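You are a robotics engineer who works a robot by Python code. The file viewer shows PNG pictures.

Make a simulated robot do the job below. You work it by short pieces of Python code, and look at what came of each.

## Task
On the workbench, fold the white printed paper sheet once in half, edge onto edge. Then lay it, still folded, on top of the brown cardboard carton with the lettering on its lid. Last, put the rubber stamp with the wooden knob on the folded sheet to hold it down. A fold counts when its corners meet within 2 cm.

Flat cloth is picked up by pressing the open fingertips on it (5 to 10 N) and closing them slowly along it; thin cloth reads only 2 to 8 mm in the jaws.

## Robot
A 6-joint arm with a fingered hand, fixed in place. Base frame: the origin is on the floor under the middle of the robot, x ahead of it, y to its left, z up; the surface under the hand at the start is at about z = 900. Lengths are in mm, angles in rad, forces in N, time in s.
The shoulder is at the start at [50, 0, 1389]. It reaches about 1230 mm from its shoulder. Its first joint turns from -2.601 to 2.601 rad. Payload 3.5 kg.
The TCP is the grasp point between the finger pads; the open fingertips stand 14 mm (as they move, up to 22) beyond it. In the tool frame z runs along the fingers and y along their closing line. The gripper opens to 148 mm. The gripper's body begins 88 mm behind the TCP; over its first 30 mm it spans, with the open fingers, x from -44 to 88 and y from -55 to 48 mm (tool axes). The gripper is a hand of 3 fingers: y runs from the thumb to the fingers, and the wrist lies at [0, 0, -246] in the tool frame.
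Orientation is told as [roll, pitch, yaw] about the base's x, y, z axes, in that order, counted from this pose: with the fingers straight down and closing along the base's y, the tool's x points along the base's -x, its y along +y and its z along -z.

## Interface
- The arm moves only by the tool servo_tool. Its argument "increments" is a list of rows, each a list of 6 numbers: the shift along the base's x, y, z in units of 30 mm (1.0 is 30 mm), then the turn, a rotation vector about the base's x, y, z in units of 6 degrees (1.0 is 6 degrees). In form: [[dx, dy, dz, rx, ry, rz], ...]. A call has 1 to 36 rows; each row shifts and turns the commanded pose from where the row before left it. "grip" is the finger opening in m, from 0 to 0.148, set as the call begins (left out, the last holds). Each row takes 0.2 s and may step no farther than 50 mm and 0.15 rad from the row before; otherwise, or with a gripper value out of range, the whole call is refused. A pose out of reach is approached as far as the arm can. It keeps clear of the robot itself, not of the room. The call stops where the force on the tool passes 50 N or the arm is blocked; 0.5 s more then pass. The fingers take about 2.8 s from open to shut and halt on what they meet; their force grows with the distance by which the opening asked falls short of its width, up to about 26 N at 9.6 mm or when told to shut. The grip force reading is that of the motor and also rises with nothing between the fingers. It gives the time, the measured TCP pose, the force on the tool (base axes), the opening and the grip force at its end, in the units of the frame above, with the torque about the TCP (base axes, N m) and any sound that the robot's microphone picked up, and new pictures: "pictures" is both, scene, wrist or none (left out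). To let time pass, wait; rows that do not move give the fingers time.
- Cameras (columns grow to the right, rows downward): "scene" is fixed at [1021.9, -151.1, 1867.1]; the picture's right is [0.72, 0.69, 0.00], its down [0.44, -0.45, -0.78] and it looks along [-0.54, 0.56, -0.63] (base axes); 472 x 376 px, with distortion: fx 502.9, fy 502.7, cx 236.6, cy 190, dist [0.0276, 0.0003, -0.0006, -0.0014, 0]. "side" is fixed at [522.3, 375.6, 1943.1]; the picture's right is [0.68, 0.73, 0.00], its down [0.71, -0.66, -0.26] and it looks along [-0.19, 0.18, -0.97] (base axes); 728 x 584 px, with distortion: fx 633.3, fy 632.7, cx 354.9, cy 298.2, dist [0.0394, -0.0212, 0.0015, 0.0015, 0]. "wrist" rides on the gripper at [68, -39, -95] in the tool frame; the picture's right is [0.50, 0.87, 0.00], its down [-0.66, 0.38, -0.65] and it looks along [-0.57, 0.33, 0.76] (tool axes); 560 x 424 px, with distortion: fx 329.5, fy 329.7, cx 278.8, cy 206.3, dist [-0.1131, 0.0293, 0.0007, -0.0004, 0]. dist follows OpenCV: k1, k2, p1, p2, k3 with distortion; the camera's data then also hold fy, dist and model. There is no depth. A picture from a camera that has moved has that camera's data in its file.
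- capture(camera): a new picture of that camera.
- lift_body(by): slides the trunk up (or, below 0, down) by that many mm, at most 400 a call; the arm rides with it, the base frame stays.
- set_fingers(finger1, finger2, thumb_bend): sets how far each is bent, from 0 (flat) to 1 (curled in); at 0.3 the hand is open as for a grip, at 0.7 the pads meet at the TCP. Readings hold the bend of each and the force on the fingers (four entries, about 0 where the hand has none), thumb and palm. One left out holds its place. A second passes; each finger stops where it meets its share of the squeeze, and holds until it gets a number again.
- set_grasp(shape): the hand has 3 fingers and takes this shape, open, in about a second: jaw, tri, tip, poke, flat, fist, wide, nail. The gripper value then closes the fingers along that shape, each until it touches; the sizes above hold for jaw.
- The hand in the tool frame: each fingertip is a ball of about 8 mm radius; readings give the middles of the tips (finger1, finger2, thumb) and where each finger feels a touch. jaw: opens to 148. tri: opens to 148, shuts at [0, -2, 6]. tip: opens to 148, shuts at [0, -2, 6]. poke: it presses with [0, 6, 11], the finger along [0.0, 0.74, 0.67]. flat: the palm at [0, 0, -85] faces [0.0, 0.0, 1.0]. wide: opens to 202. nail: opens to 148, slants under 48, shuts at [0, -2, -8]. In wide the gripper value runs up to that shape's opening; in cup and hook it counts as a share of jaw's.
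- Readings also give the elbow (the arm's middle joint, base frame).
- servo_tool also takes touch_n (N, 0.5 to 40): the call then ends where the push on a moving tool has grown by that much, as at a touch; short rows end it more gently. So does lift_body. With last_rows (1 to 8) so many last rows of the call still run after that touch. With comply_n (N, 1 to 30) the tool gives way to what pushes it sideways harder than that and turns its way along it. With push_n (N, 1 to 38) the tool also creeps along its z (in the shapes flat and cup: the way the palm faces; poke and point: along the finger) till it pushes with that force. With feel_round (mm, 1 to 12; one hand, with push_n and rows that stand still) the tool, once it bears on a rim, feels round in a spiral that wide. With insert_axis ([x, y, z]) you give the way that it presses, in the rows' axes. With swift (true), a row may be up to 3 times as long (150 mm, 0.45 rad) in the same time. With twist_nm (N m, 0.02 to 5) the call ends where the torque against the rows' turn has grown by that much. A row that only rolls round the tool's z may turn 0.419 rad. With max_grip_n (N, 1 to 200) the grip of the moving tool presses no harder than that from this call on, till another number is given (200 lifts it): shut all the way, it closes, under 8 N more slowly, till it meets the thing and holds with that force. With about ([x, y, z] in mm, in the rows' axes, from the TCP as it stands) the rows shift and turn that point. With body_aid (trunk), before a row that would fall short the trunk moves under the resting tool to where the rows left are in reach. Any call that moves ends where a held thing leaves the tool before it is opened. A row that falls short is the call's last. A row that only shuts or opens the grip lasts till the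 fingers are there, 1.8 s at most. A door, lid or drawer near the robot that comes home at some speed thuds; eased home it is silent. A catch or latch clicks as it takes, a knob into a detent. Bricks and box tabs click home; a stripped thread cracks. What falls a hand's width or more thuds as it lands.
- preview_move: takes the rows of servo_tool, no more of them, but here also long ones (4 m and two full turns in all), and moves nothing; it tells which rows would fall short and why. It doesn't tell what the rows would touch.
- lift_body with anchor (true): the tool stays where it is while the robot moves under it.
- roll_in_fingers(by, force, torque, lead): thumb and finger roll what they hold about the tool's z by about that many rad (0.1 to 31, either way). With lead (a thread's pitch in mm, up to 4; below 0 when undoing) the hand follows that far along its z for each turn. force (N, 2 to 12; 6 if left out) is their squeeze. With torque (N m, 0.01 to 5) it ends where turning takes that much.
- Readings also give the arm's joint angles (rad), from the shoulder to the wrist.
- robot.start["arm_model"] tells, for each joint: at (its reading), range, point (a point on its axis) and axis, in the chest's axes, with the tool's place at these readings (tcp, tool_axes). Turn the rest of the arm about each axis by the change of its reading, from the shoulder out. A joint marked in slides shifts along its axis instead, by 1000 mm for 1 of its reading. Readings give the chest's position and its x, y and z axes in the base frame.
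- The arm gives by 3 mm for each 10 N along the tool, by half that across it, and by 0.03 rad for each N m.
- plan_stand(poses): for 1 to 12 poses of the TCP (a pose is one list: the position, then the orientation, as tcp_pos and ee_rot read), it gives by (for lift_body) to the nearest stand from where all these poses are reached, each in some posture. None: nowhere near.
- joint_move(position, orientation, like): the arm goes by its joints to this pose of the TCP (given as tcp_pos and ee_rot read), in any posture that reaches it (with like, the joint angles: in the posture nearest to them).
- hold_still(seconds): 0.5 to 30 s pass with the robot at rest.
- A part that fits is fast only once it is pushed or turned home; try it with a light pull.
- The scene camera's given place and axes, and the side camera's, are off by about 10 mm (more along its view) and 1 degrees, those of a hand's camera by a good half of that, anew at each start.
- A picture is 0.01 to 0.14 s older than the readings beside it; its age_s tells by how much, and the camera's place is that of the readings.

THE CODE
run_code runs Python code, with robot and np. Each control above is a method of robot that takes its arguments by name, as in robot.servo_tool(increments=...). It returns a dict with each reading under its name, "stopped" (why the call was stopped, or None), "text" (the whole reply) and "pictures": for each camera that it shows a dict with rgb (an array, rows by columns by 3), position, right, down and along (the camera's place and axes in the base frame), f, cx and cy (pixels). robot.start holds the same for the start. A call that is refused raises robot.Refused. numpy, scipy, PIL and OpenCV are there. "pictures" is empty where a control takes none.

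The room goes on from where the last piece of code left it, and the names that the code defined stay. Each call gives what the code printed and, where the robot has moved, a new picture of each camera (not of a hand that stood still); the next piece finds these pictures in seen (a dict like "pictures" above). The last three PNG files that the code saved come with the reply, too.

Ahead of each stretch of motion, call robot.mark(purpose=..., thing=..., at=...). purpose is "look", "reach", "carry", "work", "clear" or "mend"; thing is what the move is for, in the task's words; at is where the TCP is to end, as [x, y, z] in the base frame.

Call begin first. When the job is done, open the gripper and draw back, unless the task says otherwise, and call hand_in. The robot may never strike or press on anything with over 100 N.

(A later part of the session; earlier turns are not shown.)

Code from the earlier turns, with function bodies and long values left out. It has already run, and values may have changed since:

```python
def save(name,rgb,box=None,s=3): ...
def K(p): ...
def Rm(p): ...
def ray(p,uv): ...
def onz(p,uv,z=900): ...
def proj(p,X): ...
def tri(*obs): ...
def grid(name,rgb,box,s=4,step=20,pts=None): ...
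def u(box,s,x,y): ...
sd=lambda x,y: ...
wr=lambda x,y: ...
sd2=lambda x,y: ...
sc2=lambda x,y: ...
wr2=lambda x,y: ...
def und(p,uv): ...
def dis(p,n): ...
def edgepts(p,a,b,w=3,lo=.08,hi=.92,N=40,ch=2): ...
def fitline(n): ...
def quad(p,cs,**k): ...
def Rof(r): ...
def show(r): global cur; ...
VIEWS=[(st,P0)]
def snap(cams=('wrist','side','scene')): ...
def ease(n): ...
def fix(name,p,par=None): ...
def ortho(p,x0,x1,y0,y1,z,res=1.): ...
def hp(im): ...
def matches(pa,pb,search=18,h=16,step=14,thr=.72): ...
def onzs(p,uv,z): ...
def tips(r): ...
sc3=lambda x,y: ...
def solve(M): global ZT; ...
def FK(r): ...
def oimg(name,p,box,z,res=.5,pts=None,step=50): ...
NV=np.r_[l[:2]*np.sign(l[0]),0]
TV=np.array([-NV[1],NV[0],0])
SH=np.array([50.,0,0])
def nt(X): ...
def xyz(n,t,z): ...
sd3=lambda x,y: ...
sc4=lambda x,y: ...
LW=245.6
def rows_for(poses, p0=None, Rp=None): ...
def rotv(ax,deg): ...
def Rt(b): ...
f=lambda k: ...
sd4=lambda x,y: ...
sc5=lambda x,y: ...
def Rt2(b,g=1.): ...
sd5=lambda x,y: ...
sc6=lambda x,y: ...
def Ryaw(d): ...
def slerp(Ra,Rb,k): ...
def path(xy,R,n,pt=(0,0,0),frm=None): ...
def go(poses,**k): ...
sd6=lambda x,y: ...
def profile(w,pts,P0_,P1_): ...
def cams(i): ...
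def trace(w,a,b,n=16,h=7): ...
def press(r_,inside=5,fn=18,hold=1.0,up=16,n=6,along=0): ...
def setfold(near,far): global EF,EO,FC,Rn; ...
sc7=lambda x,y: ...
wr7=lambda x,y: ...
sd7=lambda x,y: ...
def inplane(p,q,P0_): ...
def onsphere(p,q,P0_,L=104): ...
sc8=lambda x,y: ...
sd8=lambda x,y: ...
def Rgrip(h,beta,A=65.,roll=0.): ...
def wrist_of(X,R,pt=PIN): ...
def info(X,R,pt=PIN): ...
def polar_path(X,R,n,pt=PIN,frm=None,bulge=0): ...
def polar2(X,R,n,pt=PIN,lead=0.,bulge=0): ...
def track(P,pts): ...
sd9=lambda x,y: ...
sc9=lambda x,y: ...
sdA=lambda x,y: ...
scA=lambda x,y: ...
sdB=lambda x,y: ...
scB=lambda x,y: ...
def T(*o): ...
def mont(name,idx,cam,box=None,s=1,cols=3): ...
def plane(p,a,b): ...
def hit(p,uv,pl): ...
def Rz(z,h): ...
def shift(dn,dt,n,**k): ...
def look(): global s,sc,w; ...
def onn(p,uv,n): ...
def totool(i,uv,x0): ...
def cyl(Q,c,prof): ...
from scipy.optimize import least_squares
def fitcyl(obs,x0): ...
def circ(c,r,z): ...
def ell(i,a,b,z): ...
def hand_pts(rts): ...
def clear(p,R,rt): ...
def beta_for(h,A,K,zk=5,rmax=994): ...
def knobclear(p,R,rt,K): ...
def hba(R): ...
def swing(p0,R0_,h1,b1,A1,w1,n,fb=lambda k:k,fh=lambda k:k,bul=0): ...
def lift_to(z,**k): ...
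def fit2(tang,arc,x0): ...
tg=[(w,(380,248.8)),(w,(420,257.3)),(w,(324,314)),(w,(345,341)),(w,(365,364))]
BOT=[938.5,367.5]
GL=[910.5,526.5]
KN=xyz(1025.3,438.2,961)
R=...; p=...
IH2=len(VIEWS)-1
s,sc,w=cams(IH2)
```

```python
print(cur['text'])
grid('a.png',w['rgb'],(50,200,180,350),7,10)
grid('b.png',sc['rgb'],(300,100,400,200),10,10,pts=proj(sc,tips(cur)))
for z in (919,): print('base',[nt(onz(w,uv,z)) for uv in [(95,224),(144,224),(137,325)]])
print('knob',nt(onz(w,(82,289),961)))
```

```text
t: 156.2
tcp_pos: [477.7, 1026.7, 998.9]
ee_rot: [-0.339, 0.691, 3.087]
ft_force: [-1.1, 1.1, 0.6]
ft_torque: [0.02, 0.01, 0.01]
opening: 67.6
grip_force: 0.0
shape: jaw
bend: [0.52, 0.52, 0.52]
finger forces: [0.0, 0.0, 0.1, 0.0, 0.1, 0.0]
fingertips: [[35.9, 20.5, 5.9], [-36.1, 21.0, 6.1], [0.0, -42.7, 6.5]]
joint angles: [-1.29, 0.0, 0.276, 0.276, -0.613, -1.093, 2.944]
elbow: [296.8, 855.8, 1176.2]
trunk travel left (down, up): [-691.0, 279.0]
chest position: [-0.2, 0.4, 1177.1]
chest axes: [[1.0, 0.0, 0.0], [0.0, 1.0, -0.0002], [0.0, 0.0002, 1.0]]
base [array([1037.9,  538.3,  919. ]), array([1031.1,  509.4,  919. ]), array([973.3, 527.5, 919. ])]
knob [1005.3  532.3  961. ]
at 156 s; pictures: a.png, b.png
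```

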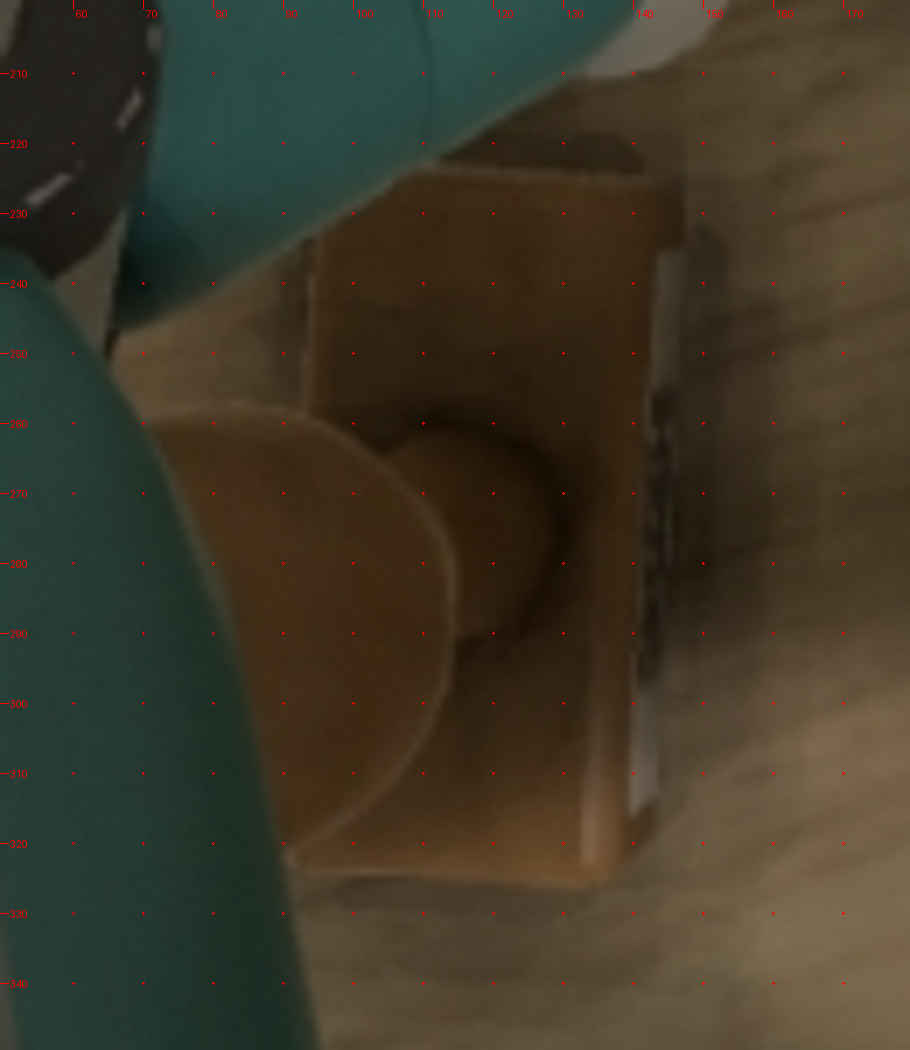

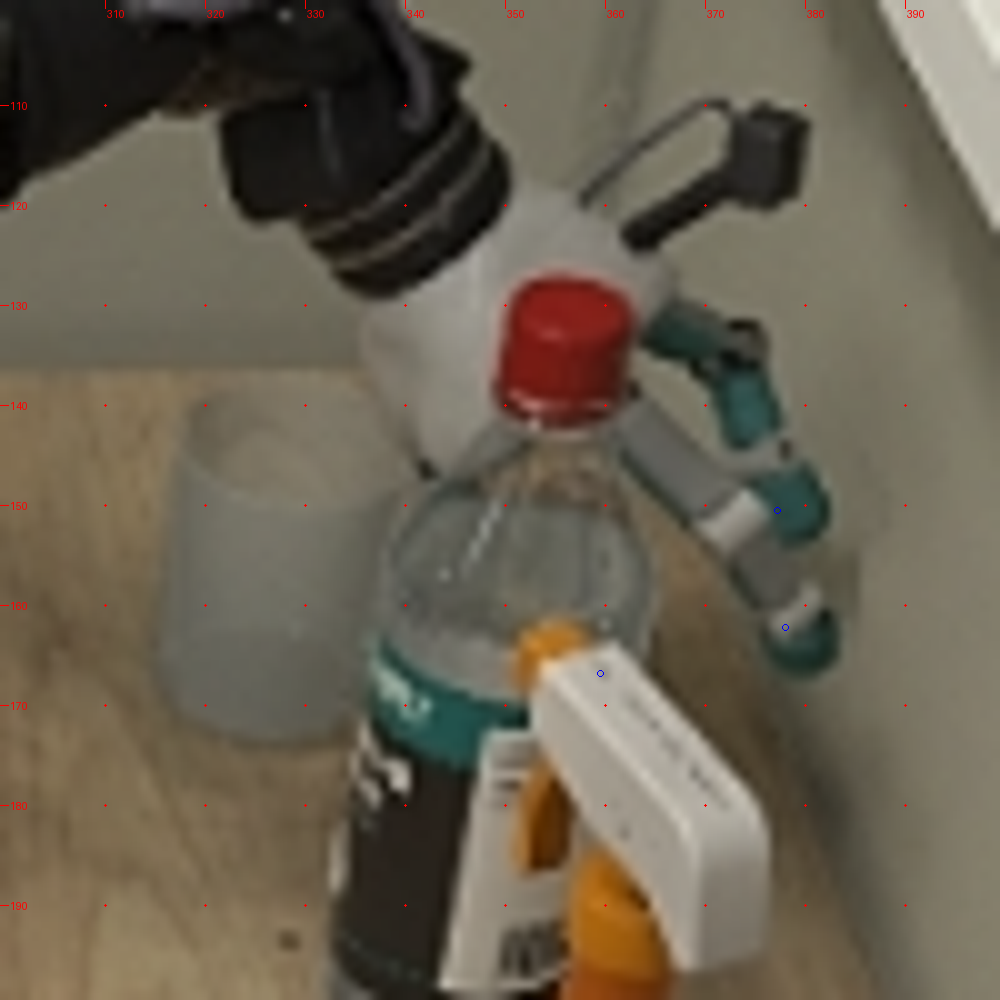

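```python
KN=xyz(1005.5,532.6,961)
res=[]
for h in range(10,56,5):
    for A in range(-90,91,15):
        b=beta_for(h,A,KN,rmax=995); R=Rgrip(h,b,A=A); p=KN-R@np.array([0,0,5.])
        c=clear(p,R,42); res.append((min(v[0] for v in c.values()),h,round(b,1),A,c,knobclear(p,R,42,KN)))
res.sort(key=lambda r:-r[0])
for r in res[:22]: print(r)
```

```text
(12, 35, 35.1, -15, {'bottle': (12, 'wrist'), 'glass': (13, 'f150'), 'wall': (26, 'f30')}, np.float64(8.2))
(11, 25, 34.8, 0, {'bottle': (37, 'wrist'), 'glass': (11, 'f150'), 'wall': (27, 'f30')}, np.float64(9.8))
(9, 30, 34.8, 0, {'bottle': (25, 'wrist'), 'glass': (9, 'f-90'), 'wall': (26, 'f30')}, np.float64(9.9))
(7, 15, 35.9, 15, {'bottle': (60, 'f150'), 'glass': (7, 'f-90'), 'wall': (28, 'f30')}, np.float64(11.6))
(6, 30, 34.8, -15, {'bottle': (25, 'wrist'), 'glass': (6, 'f150'), 'wall': (27, 'f30')}, np.float64(8.3))
(4, 20, 35.2, 0, {'bottle': (49, 'wrist'), 'glass': (4, 'f150'), 'wall': (27, 'f30')}, np.float64(9.7))
(4, 20, 35.2, 15, {'bottle': (49, 'wrist'), 'glass': (4, 'f-90'), 'wall': (28, 'f30')}, np.float64(11.8))
(4, 35, 35.1, 0, {'bottle': (12, 'wrist'), 'glass': (4, 'f-90'), 'wall': (26, 'f30')}, np.float64(9.8))
(2, 35, 35.1, -30, {'bottle': (12, 'wrist'), 'glass': (2, 'f150'), 'wall': (28, 'f30')}, np.float64(7.6))
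(2, 35, 35.1, 90, {'bottle': (12, 'wrist'), 'glass': (2, 'f-90'), 'wall': (28, 'f150')}, np.float64(7.6))
(1, 10, 37.1, 15, {'bottle': (64, 'f150'), 'glass': (1, 'f150'), 'wall': (29, 'f30')}, np.float64(11.4))
(0, 25, 34.8, 15, {'bottle': (37, 'wrist'), 'glass': (0, 'f-90'), 'wall': (28, 'f30')}, np.float64(11.9))
(-1, 10, 37.1, -90, {'bottle': (41, 'cam'), 'glass': (-1, 'f150'), 'wall': (29, 'f-90')}, np.float64(13.6))
(-1, 10, 37.1, 30, {'bottle': (58, 'f150'), 'glass': (-1, 'f-90'), 'wall': (29, 'f30')}, np.float64(13.6))
(-1, 25, 34.8, -15, {'bottle': (37, 'wrist'), 'glass': (-1, 'f150'), 'wall': (28, 'f30')}, np.float64(8.3))
(-1, 40, 35.8, -30, {'bottle': (-1, 'wrist'), 'glass': (9, 'f150'), 'wall': (26, 'f30')}, np.float64(7.3))
(-1, 40, 35.8, -15, {'bottle': (-1, 'wrist'), 'glass': (14, 'f-90'), 'wall': (25, 'f30')}, np.float64(7.9))
(-1, 40, 35.8, 0, {'bottle': (-1, 'wrist'), 'glass': (0, 'f-90'), 'wall': (26, 'f30')}, np.float64(9.5))
(-1, 40, 35.8, 90, {'bottle': (-1, 'wrist'), 'glass': (5, 'cam'), 'wall': (26, 'f150')}, np.float64(7.3))
(-3, 15, 35.9, 0, {'bottle': (62, 'wrist'), 'glass': (-3, 'f150'), 'wall': (29, 'f30')}, np.float64(9.5))
(-5, 30, 34.8, -30, {'bottle': (25, 'wrist'), 'glass': (-5, 'f150'), 'wall': (29, 'f30')}, np.float64(7.7))
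(-5, 30, 34.8, 15, {'bottle': (25, 'wrist'), 'glass': (-5, 'f-90'), 'wall': (28, 'f30')}, np.float64(11.9))
at 156 s; pictures: none, as the robot has not moved
```

```python
res=[]
for h in np.arange(18,38,2):
    for A in range(-20,15,3):
        b=beta_for(h,A,KN,rmax=996); R=Rgrip(h,b,A=A); p=KN-R@np.array([0,0,5.])
        c=clear(p,R,39); res.append((min(v[0] for v in c.values()),h,round(b,1),A,c,knobclear(p,R,39,KN)))
res.sort(key=lambda r:-r[0])
for r in res[:10]: print(r)
h2,A2=29,-5; b2=beta_for(h2,A2,KN,rmax=996); R2=Rgrip(h2,b2,A=A2); p2=KN-R2@np.array([0,0,5.]); w2=p2-LW*R2[:,2]
print(nt(p2),nt(w2),clear(p2,R2,39))
p,R=FK(cur); zw=p[2]-LW*R[2,2]
P=swing(p,R,h2,b2,A2,w2,11)
for dz in (60,75):
  print(dz)
  for xy,pt,R_ in P:
    q=np.r_[xy,zw+dz]+LW*R_[:,2]; print(nt(q),clear(q,R_,42),knobclear(q,R_,42,KN))
rows=rows_for(P); print(np.linalg.norm(np.array(rows)[:,3:],axis=1).max()*6); print(robot.preview_move(increments=rows)['text'])
```

```text
(15, np.int64(34), 34.7, -11, {'bottle': (15, 'wrist'), 'glass': (15, 'f150'), 'wall': (28, 'f30')}, np.float64(6.1))
(14, np.int64(32), 34.6, -8, {'bottle': (20, 'wrist'), 'glass': (14, 'f150'), 'wall': (28, 'f30')}, np.float64(6.5))
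(13, np.int64(28), 34.5, -2, {'bottle': (30, 'wrist'), 'glass': (13, 'f-90'), 'wall': (29, 'f30')}, np.float64(7.1))
(13, np.int64(30), 34.5, -5, {'bottle': (25, 'wrist'), 'glass': (13, 'f-90'), 'wall': (29, 'f30')}, np.float64(6.8))
(13, np.int64(34), 34.7, -8, {'bottle': (15, 'wrist'), 'glass': (13, 'f-90'), 'wall': (28, 'f30')}, np.float64(6.4))
(12, np.int64(26), 34.5, 1, {'bottle': (35, 'wrist'), 'glass': (12, 'f-90'), 'wall': (29, 'f30')}, np.float64(7.4))
(12, np.int64(32), 34.6, -11, {'bottle': (20, 'wrist'), 'glass': (12, 'f150'), 'wall': (28, 'f30')}, np.float64(6.2))
(12, np.int64(32), 34.6, -5, {'bottle': (20, 'wrist'), 'glass': (12, 'f-90'), 'wall': (28, 'f30')}, np.float64(6.7))
(12, np.int64(34), 34.7, -14, {'bottle': (15, 'wrist'), 'glass': (12, 'f150'), 'wall': (28, 'f30')}, np.float64(5.9))
(11, np.int64(26), 34.5, -2, {'bottle': (35, 'wrist'), 'glass': (11, 'f150'), 'wall': (29, 'f30')}, np.float64(7.1))
[1003.   531.2  965.1] [ 881.4  463.8 1167.6] {'bottle': (27, 'wrist'), 'glass': (12, 'f150'), 'wall': (29, 'f30')}
60
[1024.8  442.  1057.6] {'bottle': (31, 'palm'), 'glass': (59, 'f150'), 'wall': (18, 'f-90')} 84.1
[1026.7  450.6 1055.7] {'bottle': (33, 'palm'), 'glass': (57, 'f150'), 'wall': (19, 'f-90')} 78.2
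[1028.1  461.2 1053.3] {'bottle': (38, 'palm'), 'glass': (55, 'f150'), 'wall': (20, 'f30')} 71.2
[1028.4  473.  1050.6] {'bottle': (43, 'palm'), 'glass': (52, 'f150'), 'wall': (16, 'f30')} 63.7
[1027.2  485.1 1047.8] {'bottle': (48, 'palm'), 'glass': (50, 'f150'), 'wall': (13, 'f30')} 56.3
[1024.5  496.7 1044.9] {'bottle': (53, 'f150'), 'glass': (47, 'f150'), 'wall': (12, 'f30')} 49.5
[1020.5  507.2 1042.2] {'bottle': (56, 'f150'), 'glass': (43, 'f150'), 'wall': (13, 'f30')} 43.8
[1015.7  516.1 1039.8] {'bottle': (57, 'f150'), 'glass': (40, 'f150'), 'wall': (16, 'f30')} 39.3
[1010.7  523.1 1037.7] {'bottle': (57, 'neck2'), 'glass': (37, 'f150'), 'wall': (20, 'f30')} 36.2
[1006.2  528.1 1036. ] {'bottle': (56, 'neck2'), 'glass': (34, 'f150'), 'wall': (23, 'f30')} 34.2
[1003.   531.2 1034.9] {'bottle': (56, 'neck2'), 'glass': (33, 'f150'), 'wall': (26, 'f30')} 33.1
75
[1024.8  442.  1072.6] {'bottle': (33, 'palm'), 'glass': (71, 'f150'), 'wall': (18, 'f-90')} 93.4
[1026.7  450.6 1070.7] {'bottle': (37, 'palm'), 'glass': (69, 'f150'), 'wall': (19, 'f-90')} 87.8
[1028.1  461.2 1068.3] {'bottle': (42, 'palm'), 'glass': (67, 'f150'), 'wall': (20, 'f30')} 81.2
[1028.4  473.  1065.6] {'bottle': (47, 'palm'), 'glass': (64, 'f150'), 'wall': (16, 'f30')} 74.1
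[1027.2  485.1 1062.8] {'bottle': (50, 'f150'), 'glass': (61, 'f150'), 'wall': (13, 'f30')} 67.2
[1024.5  496.7 1059.9] {'bottle': (53, 'f150'), 'glass': (57, 'f150'), 'wall': (12, 'f30')} 60.9
[1020.5  507.2 1057.2] {'bottle': (56, 'f150'), 'glass': (53, 'f150'), 'wall': (13, 'f30')} 55.6
[1015.7  516.1 1054.8] {'bottle': (57, 'f150'), 'glass': (50, 'f150'), 'wall': (16, 'f30')} 51.5
[1010.7  523.1 1052.7] {'bottle': (59, 'f150'), 'glass': (46, 'f150'), 'wall': (20, 'f30')} 48.6
[1006.2  528.1 1051. ] {'bottle': (59, 'f150'), 'glass': (43, 'f150'), 'wall': (23, 'f30')} 46.7
[1003.   531.2 1049.9] {'bottle': (60, 'f150'), 'glass': (41, 'f150'), 'wall': (26, 'f30')} 45.7
7.334370557880611
every row is in reach
fingertips at the last pose, as now bent (base frame): [[429.0, 1103.0, 989.0], [406.0, 1048.0, 948.0], [358.0, 1098.0, 971.0]]
at 156 s; pictures: scene, wrist, side
```

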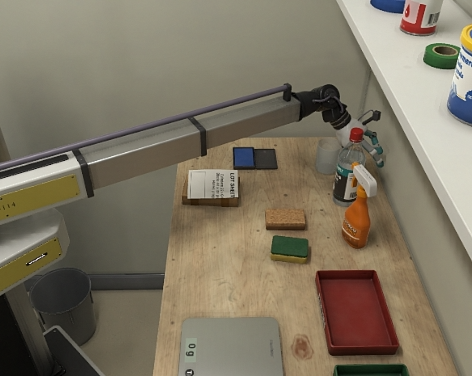

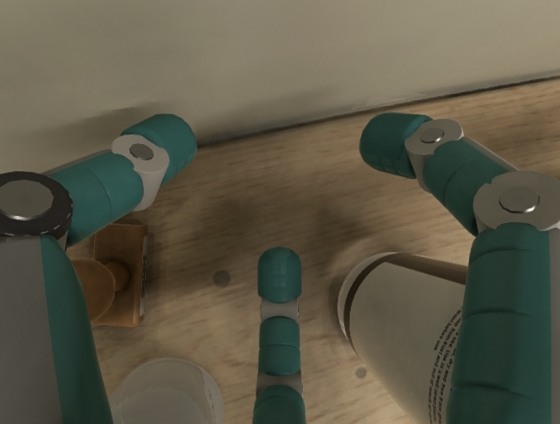

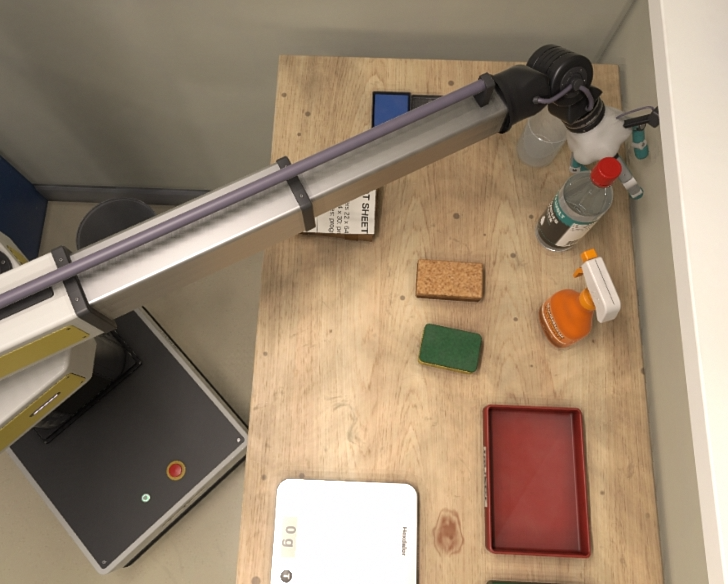

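```python
h2,A2=31,-6.5; b2=beta_for(h2,A2,KN,rmax=995.5); R2=Rgrip(h2,b2,A=A2); p2=KN-R2@np.array([0,0,5.]); w2=p2-LW*R2[:,2]
robot.mark(purpose='reach',thing='rubber stamp',at=[float(v) for v in p2])
show(robot.lift_body(by=55))
p,R=FK(cur); zw=p[2]-LW*R[2,2]
P=swing(p,R,h2,b2,A2,w2,11,fb=lambda k:1-(1-k)**1.7)
cl=[clear(np.r_[xy,zw]+LW*R_[:,2],R_,42) for xy,pt,R_ in P]; mn={k:min(c[k][0] for c in cl) for k in cl[0]}; print(mn); assert min(mn.values())>=12
go(P,grip=0.062)
snap(); IH3=len(VIEWS)-1; s,sc,w=cams(IH3)
print(nt(FK(cur)[0]),hba(FK(cur)[1]))
grid('a.png',s['rgb'],(480,40,680,240),5,20,pts=proj(s,tips(cur)))
k=proj(w,np.array([KN]))[0]; print(k)
grid('b.png',w['rgb'],(int(k[0])-60,int(k[1])-60,int(k[0])+60,int(k[1])+60),8,10,pts=[k])
grid('c.png',w['rgb'],(0,0,560,424),2,40,pts=np.r_[proj(w,np.array([KN])),proj(w,circ(GL,37,997))])
```

```text
{'stopped': None, 't': 157.4, 'tcp_pos': [476.5, 1026.9, 1052.1], 'ee_rot': [-0.34, 0.694, 3.086], 'ft_force': [0.4, -0.4, 0.9], 'ft_torque': [0.02, 0.02, 0.01], 'opening': 67.6, 'grip_force': 0.1, 'bend': [0.52, 0.52, 0.52], 'finger forces': [0.0, 0.0, 0.0, 0.0, 0.0, 0.1], 'fingertips': [[35.9, 20.5, 5.9], [-36.1, 21.0, 6.1], [0.0, -42.7, 6.5]], 'joint angles': [-1.29, 0.0, 0.276, 0.276, -0.614, -1.093, 2.946], 'chest position': [0.3, 0.9, 1231.3]}
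{'bottle': 28, 'glass': 29, 'wall': 17}
{'stopped': None, 't': 160.1, 'tcp_pos': [397.6, 1078.8, 1029.7], 'ee_rot': [-0.074, 0.605, -1.962], 'ft_force': [-0.8, 0.4, 0.3], 'ft_torque': [0.0, -0.02, 0.0], 'opening': 62.4, 'grip_force': 0.0, 'bend': [0.53, 0.53, 0.53], 'finger forces': [0.1, 0.0, 0.1, 0.1, 0.1, 0.0], 'fingertips': [[34.5, 18.3, 6.6], [-34.5, 19.7, 5.9], [0.0, -39.1, 6.0]], 'joint angles': [-1.251, 0.0, 0.276, 0.276, 0.042, -0.963, 1.606], "joints allow a turn about the tool's z of": [0.0, 0.0], 'chest position': [0.3, 0.8, 1231.3]}
[1002.2  529.5 1029.7] (np.float64(30.719833294837436), np.float64(34.89006083190604), np.float64(-6.102638345761671))
[251.1 179. ]
at 160 s; pictures: scene, wrist, side, a.png, b.png, c.png
```

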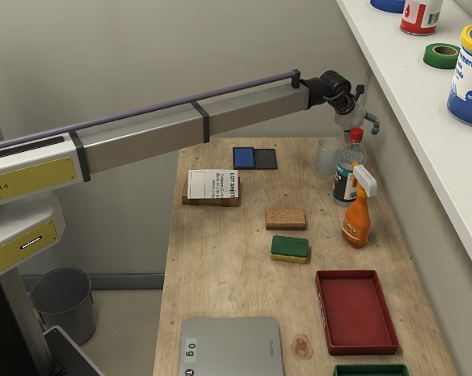

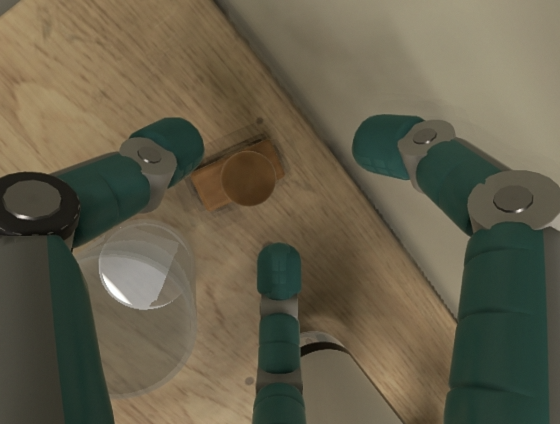

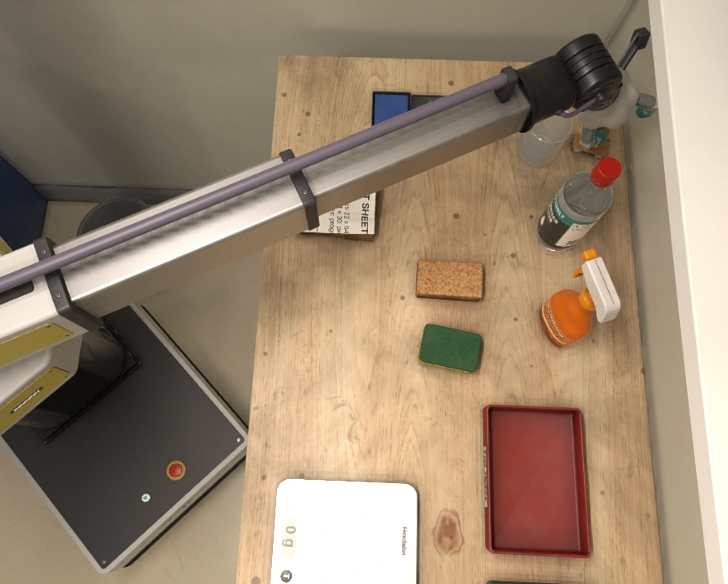

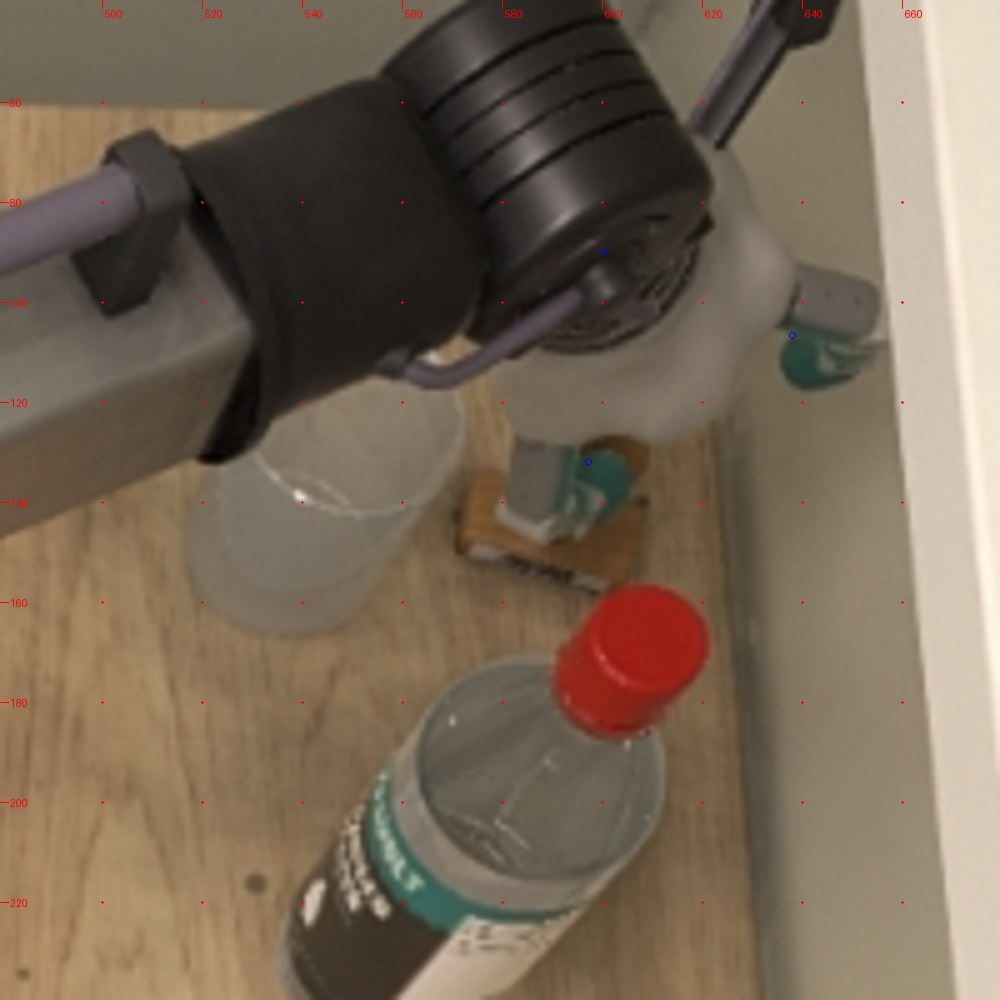

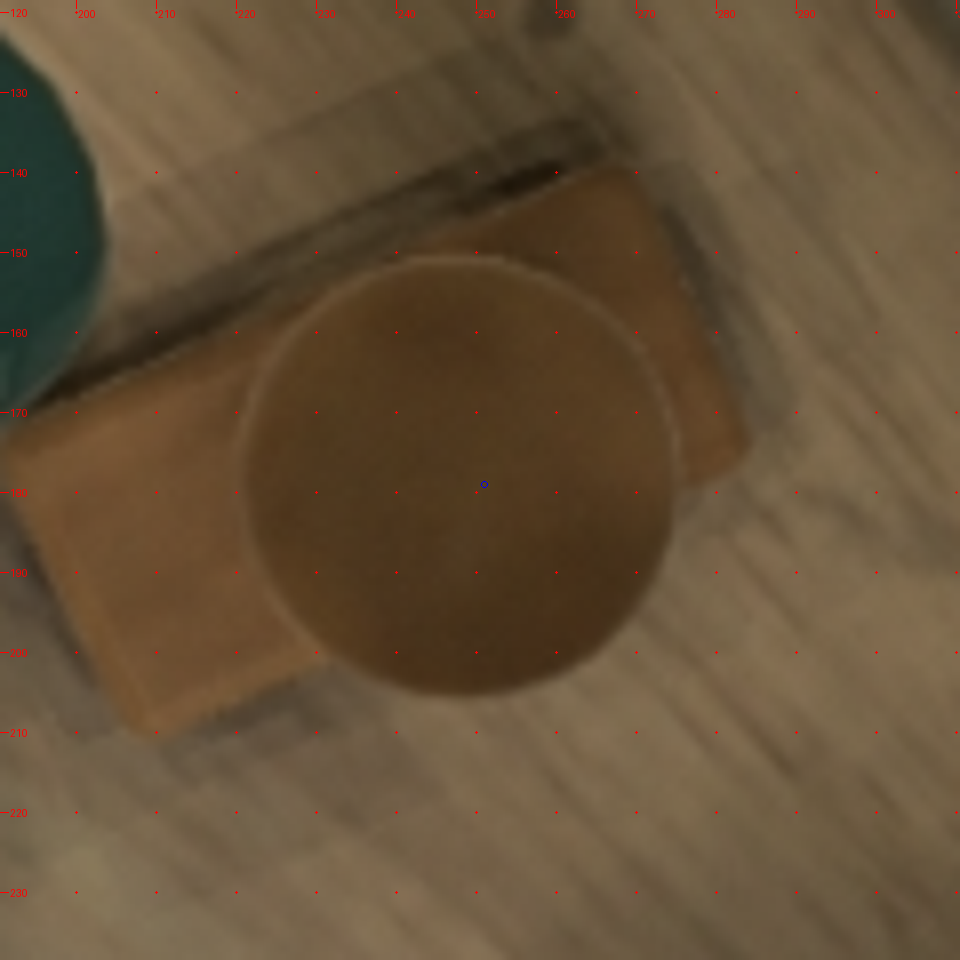

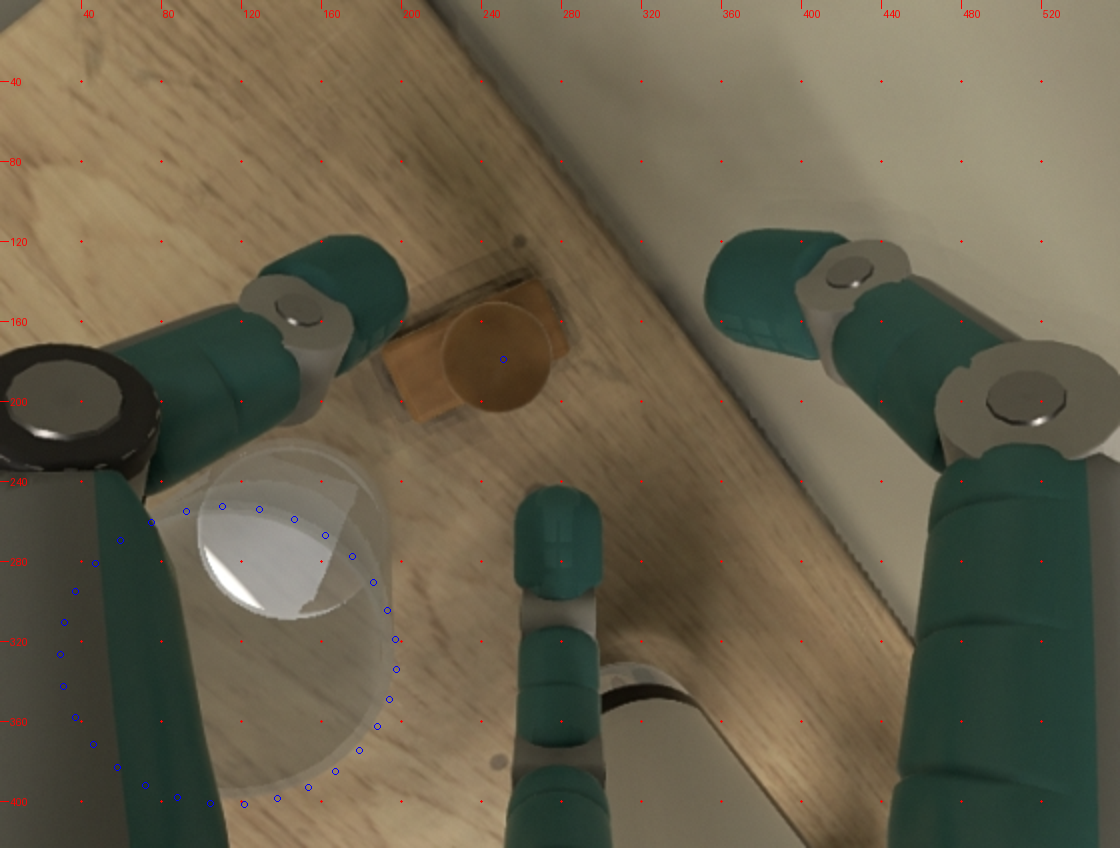

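```python
Kw=onz(w,(247.9,178.0),961); print(nt(Kw), T((w,(247.9,178.0)),(cams(IH2)[2],(81,289))), 55/329.5*np.linalg.norm(Kw-w['position']))
print('glass',fit2([],[(w,uv,997) for uv in [(110,249),(160,263),(197,325),(180,368),(130,396)]],[910,529,37]))
KN=Kw; GL=[910.5,528]
b2=beta_for(h2,A2,KN,rmax=995.5); R2=Rgrip(h2,b2,A=A2); p2=KN-R2@np.array([0,0,5.]); w2=p2-LW*R2[:,2]
print(b2,nt(p2),clear(p2,R2,39.5),knobclear(p2,R2,39.5,KN))
go(path(p2[:2],R2,2))
p,R=FK(cur); print(nt(p+R@[0,0,5]), clear(np.r_[p[:2],p2[2]],R,39.5))
assert np.linalg.norm((p-p2)[:2])<2.5
show(robot.lift_body(by=float(p2[2]-p[2]),touch_n=2.5))
snap(); IH4=len(VIEWS)-1; s,sc,w=cams(IH4)
p,R=FK(cur); print(nt(p+R@[0,0,5]),nt(KN))
grid('a.png',s['rgb'],(480,40,680,240),5,20,pts=proj(s,tips(cur)))
grid('c.png',w['rgb'],(0,0,560,424),2,40,pts=np.r_[proj(w,np.array([KN,p+R@[0,0,5]])),proj(w,circ(GL,37,997))])
```

```text
[1004.5  534.2  961. ] (array([1005. ,  534. ,  958.6]), [0.3, 0.3]) 31.05346272248599
glass (array([911.8, 528.1,  36.6]), array([ 0.1, -0.1,  0.2, -0.1,  0. ]))
34.643205379373406 [1002.1  532.8  965.1] {'bottle': (24, 'wrist'), 'glass': (13, 'f150'), 'wall': (29, 'f30')} 7.0
Traceback (most recent call last):
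  File "code107", line 7, in <module>
    go(path(p2[:2],R2,2))
    ~~^^^^^^^^^^^^^^^^^^^
  File "code29", line 9, in go
    assert 'every row' in pv, pv
           ^^^^^^^^^^^^^^^^^
AssertionError: would fall short: row 2 (row 2: joint 2, 3 at its end (1 is at the shoulder); short by 4.0 mm and 0.0 rad; no clear posture reaches the last pose from here; with body_aid the robot looks for a place from which the rows are in reach)
fingertips at the last pose, as now bent (base frame): [[425.0, 1105.0, 1041.0], [404.0, 1053.0, 1003.0], [360.0, 1099.0, 1026.0]]
at 160 s; pictures: scene, wrist, side
```

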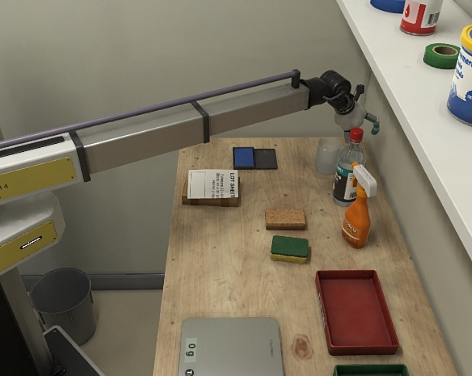

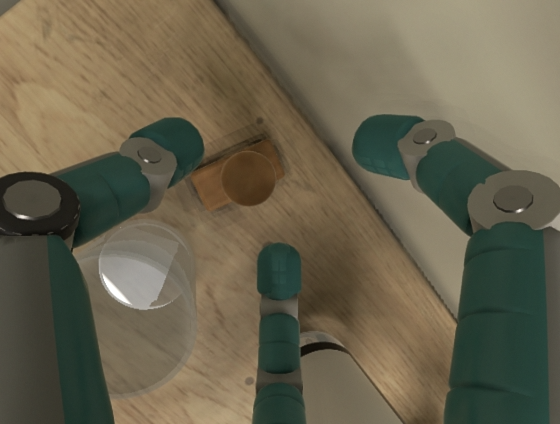

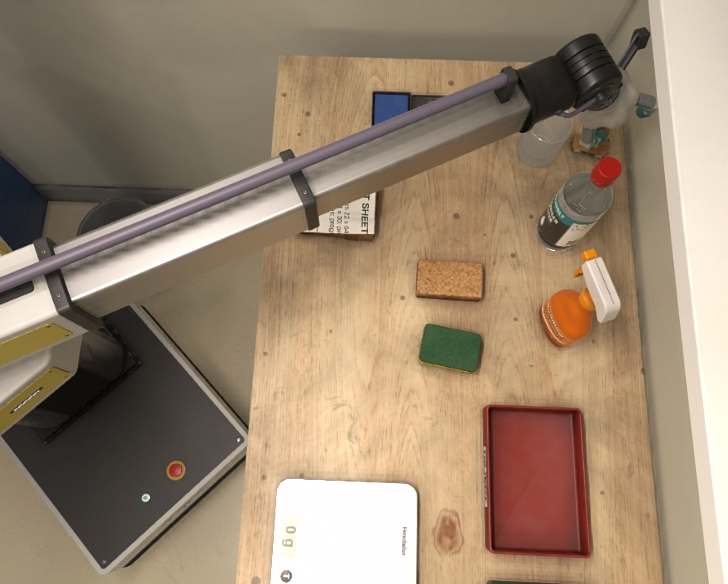

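```python
p,R=FK(cur); zw=p[2]-LW*R[2,2]; print(np.linalg.norm((p-LW*R[:,2]-SH)[:2]))
xy,pt,Rc_=P[-1]; pc=np.r_[xy,zw]+LW*Rc_[:,2]     # last commanded pose
KN=xyz(1004.8,534.1,960.5)
b2=beta_for(h2,A2,KN,rmax=992); R2=Rgrip(h2,b2,A=A2); p2=KN-R2@np.array([0,0,5.])
print(b2,clear(p2,R2,39.5),knobclear(p2,R2,39.5,KN))
rows=rows_for(path(p2[:2],R2,2,frm=(pc,Rc_)),pc,Rc_); pv=robot.preview_move(increments=rows)['text']; print(np.round(rows,3),pv)
assert 'every row' in pv
show(robot.servo_tool(increments=rows))
p,R=FK(cur); print(nt(p+R@[0,0,5]), clear(np.r_[p[:2],p2[2]],R,39.5))
assert np.linalg.norm((p-p2)[:2])<2.5
show(robot.lift_body(by=float(p2[2]-p[2]),touch_n=2.5))
snap(); IH4=len(VIEWS)-1; s,sc,w=cams(IH4)
p,R=FK(cur); print(nt(p+R@[0,0,5]),nt(KN))
grid('a.png',s['rgb'],(480,40,680,240),5,20,pts=proj(s,tips(cur)))
grid('c.png',w['rgb'],(0,0,560,424),2,40,pts=np.r_[proj(w,np.array([KN,p+R@[0,0,5]])),proj(w,circ(GL,37,997))])
```

```text
993.1347316291135
35.679165676796146 {'bottle': (23, 'wrist'), 'glass': (12, 'f-90'), 'wall': (29, 'f30')} 6.7
[[-0.   0.   0.   0.1 -0.  -0. ]
 [-0.   0.   0.   0.1 -0.  -0. ]] every row is in reach
fingertips at the last pose, as now bent (base frame): [[426.0, 1103.0, 1045.0], [405.0, 1051.0, 1005.0], [361.0, 1097.0, 1029.0]]
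{'stopped': None, 't': 161.0, 'tcp_pos': [397.1, 1079.4, 1029.8], 'ee_rot': [-0.081, 0.617, -1.968], 'ft_force': [0.5, 1.2, 0.6], 'ft_torque': [0.01, 0.02, 0.03], 'opening': 62.4, 'grip_force': 0.1, 'bend': [0.53, 0.53, 0.53], 'finger forces': [0.0, 0.0, 0.0, 0.0, 0.0, 0.1], 'fingertips': [[34.5, 18.3, 6.6], [-34.5, 19.7, 5.9], [0.0, -39.1, 6.0]], 'joint angles': [-1.253, 0.0, 0.276, 0.276, 0.045, -0.951, 1.609], "joints allow a turn about the tool's z of": [1.396, -4.538], 'chest position': [0.3, 0.8, 1230.8]}
[1004.7  531.7 1025.7] {'bottle': (22, 'wrist'), 'glass': (11, 'f-90'), 'wall': (29, 'f30')}
{'stopped': None, 't': 165.5, 'tcp_pos': [396.3, 1080.2, 966.0], 'ee_rot': [-0.08, 0.613, -1.967], 'ft_force': [0.1, 0.3, -0.4], 'ft_torque': [0.0, -0.01, -0.01], 'opening': 62.4, 'grip_force': 0.1, 'bend': [0.53, 0.53, 0.53], 'finger forces': [0.0, 0.0, 0.0, 0.1, 0.0, 0.0], 'fingertips': [[34.5, 18.3, 6.6], [-34.5, 19.7, 5.9], [0.0, -39.1, 6.0]], 'joint angles': [-1.253, 0.0, 0.276, 0.276, 0.045, -0.955, 1.607], 'chest position': [-0.5, 0.5, 1166.8]}
[1004.7  532.9  961.9] [1004.8  534.1  960.5]
at 166 s; pictures: scene, wrist, side, a.png, c.png
```

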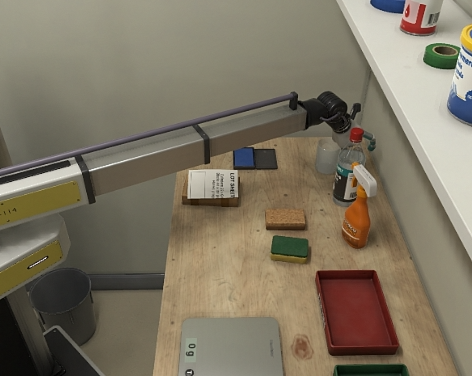

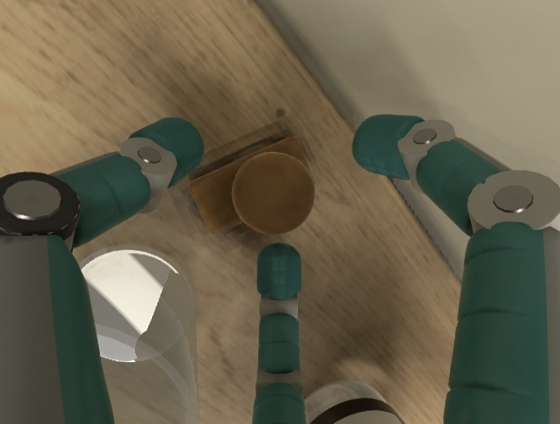

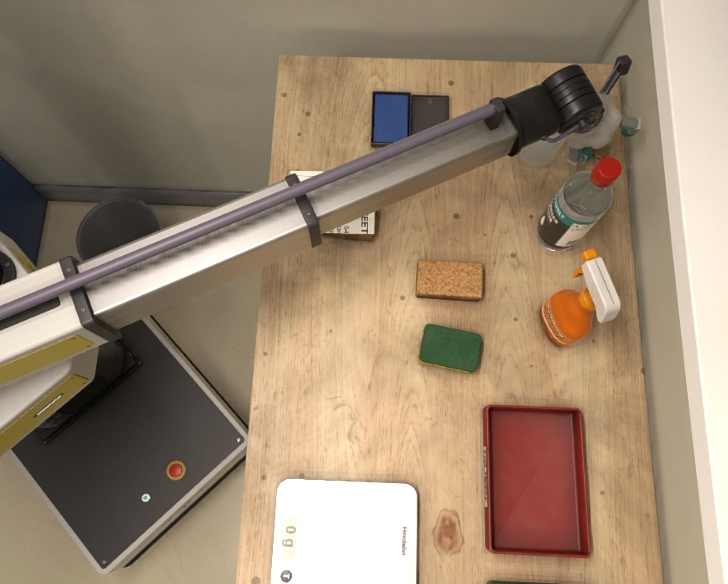

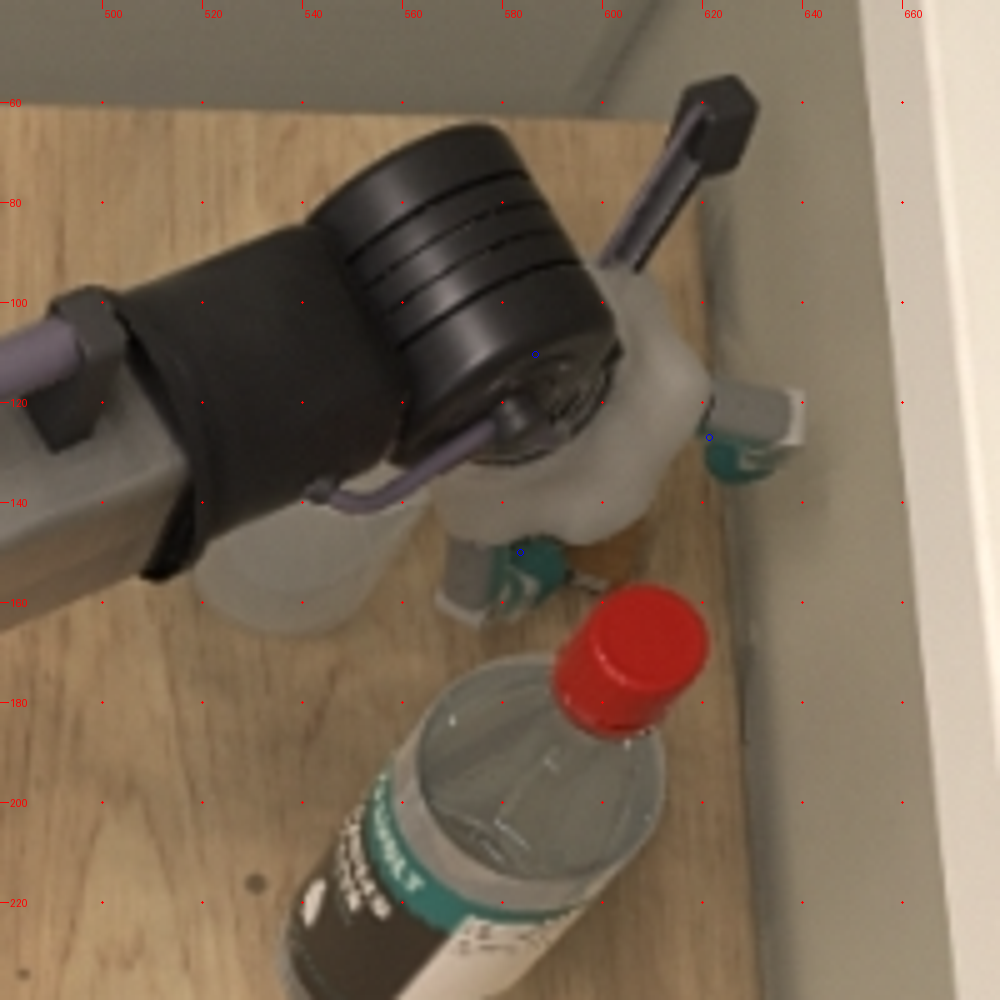

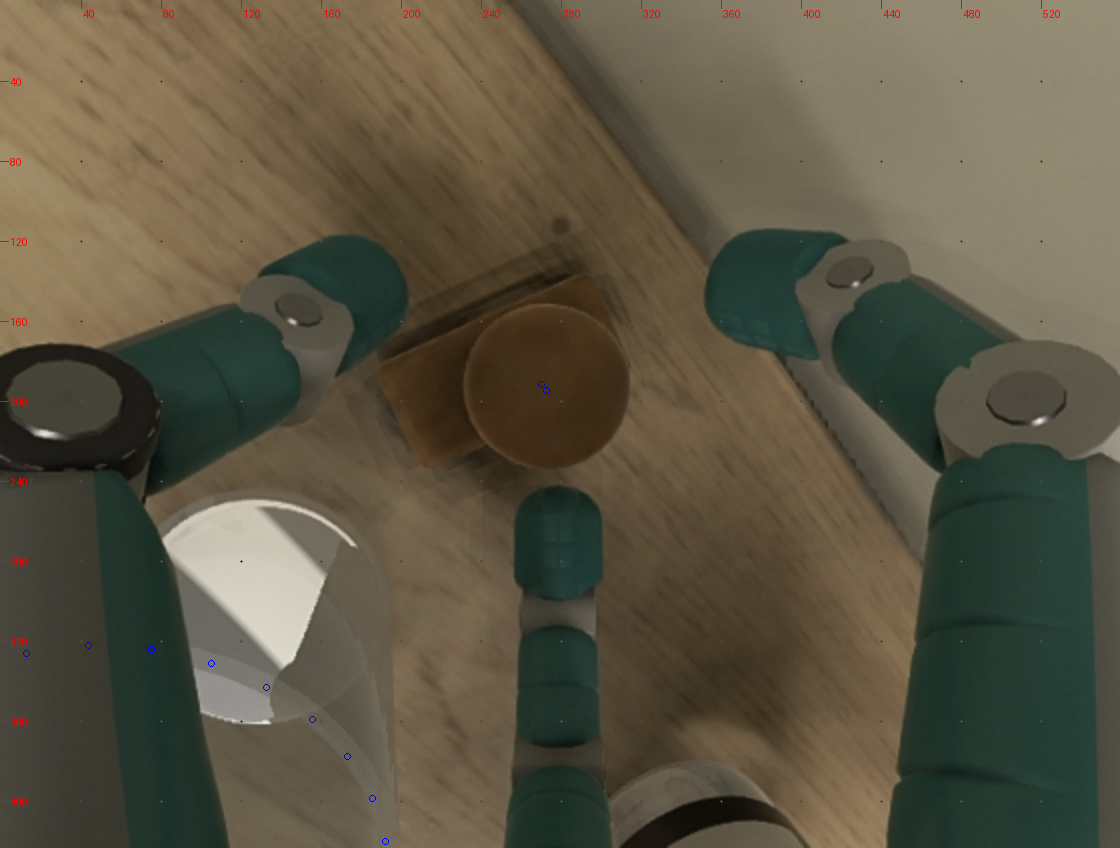

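```python
r=show(robot.servo_tool(increments=[[0]*6],grip=0.0,max_grip_n=10))
snap(); IG=len(VIEWS)-1; s,sc,w=cams(IG); print(r['text'])
grid('c.png',w['rgb'],(130,80,430,320),4,20)
```

```text
{'stopped': None, 't': 167.4, 'tcp_pos': [396.4, 1080.0, 965.9], 'ee_rot': [-0.084, 0.611, -1.967], 'ft_force': [-0.2, -0.4, 0.1], 'mean force': [0.07, -0.01, 0.16], 'ft_torque': [-0.04, 0.04, 0.01], 'opening': 26.9, 'grip_force': 7.2, 'bend': [0.63, 0.62, 0.63], 'finger forces': [4.6, 5.0, 0.0, 0.1, 5.1, 0.0], 'fingertips': [[19.3, 10.7, 6.2], [-20.3, 11.9, 6.3], [0.4, -19.5, 6.4]], 'touch': [[14.6, 8.0, 3.9], [-15.0, 7.9, 7.1], [0.0, -14.2, 7.7]], 'joint angles': [-1.253, 0.0, 0.276, 0.276, 0.045, -0.955, 1.607], "joints allow a turn about the tool's z of": [1.396, -4.538], 'chest position': [-0.5, 0.5, 1166.8]}
t: 167.4
tcp_pos: [396.4, 1080.0, 965.9]
ee_rot: [-0.084, 0.611, -1.967]
ft_force: [-0.2, -0.4, 0.1]
mean force: [0.07, -0.01, 0.16]
ft_torque: [-0.04, 0.04, 0.01]
opening: 26.9
grip_force: 7.2
shape: jaw
bend: [0.63, 0.62, 0.63]
finger forces: [4.6, 5.0, 0.0, 0.1, 5.1, 0.0]
fingertips: [[19.3, 10.7, 6.2], [-20.3, 11.9, 6.3], [0.4, -19.5, 6.4]]
touch: [[14.6, 8.0, 3.9], [-15.0, 7.9, 7.1], [0.0, -14.2, 7.7]]
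joint angles: [-1.253, 0.0, 0.276, 0.276, 0.045, -0.955, 1.607]
elbow: [326.6, 847.6, 1164.3]
joints allow a turn about the tool's z of: [1.396, -4.538]
trunk travel left (down, up): [-681.0, 289.0]
chest position: [-0.5, 0.5, 1166.8]
chest axes: [[1.0, 0.0, 0.0], [0.0, 1.0, -0.0003], [0.0, 0.0003, 1.0]]
at 167 s; pictures: scene, wrist, side, c.png
```

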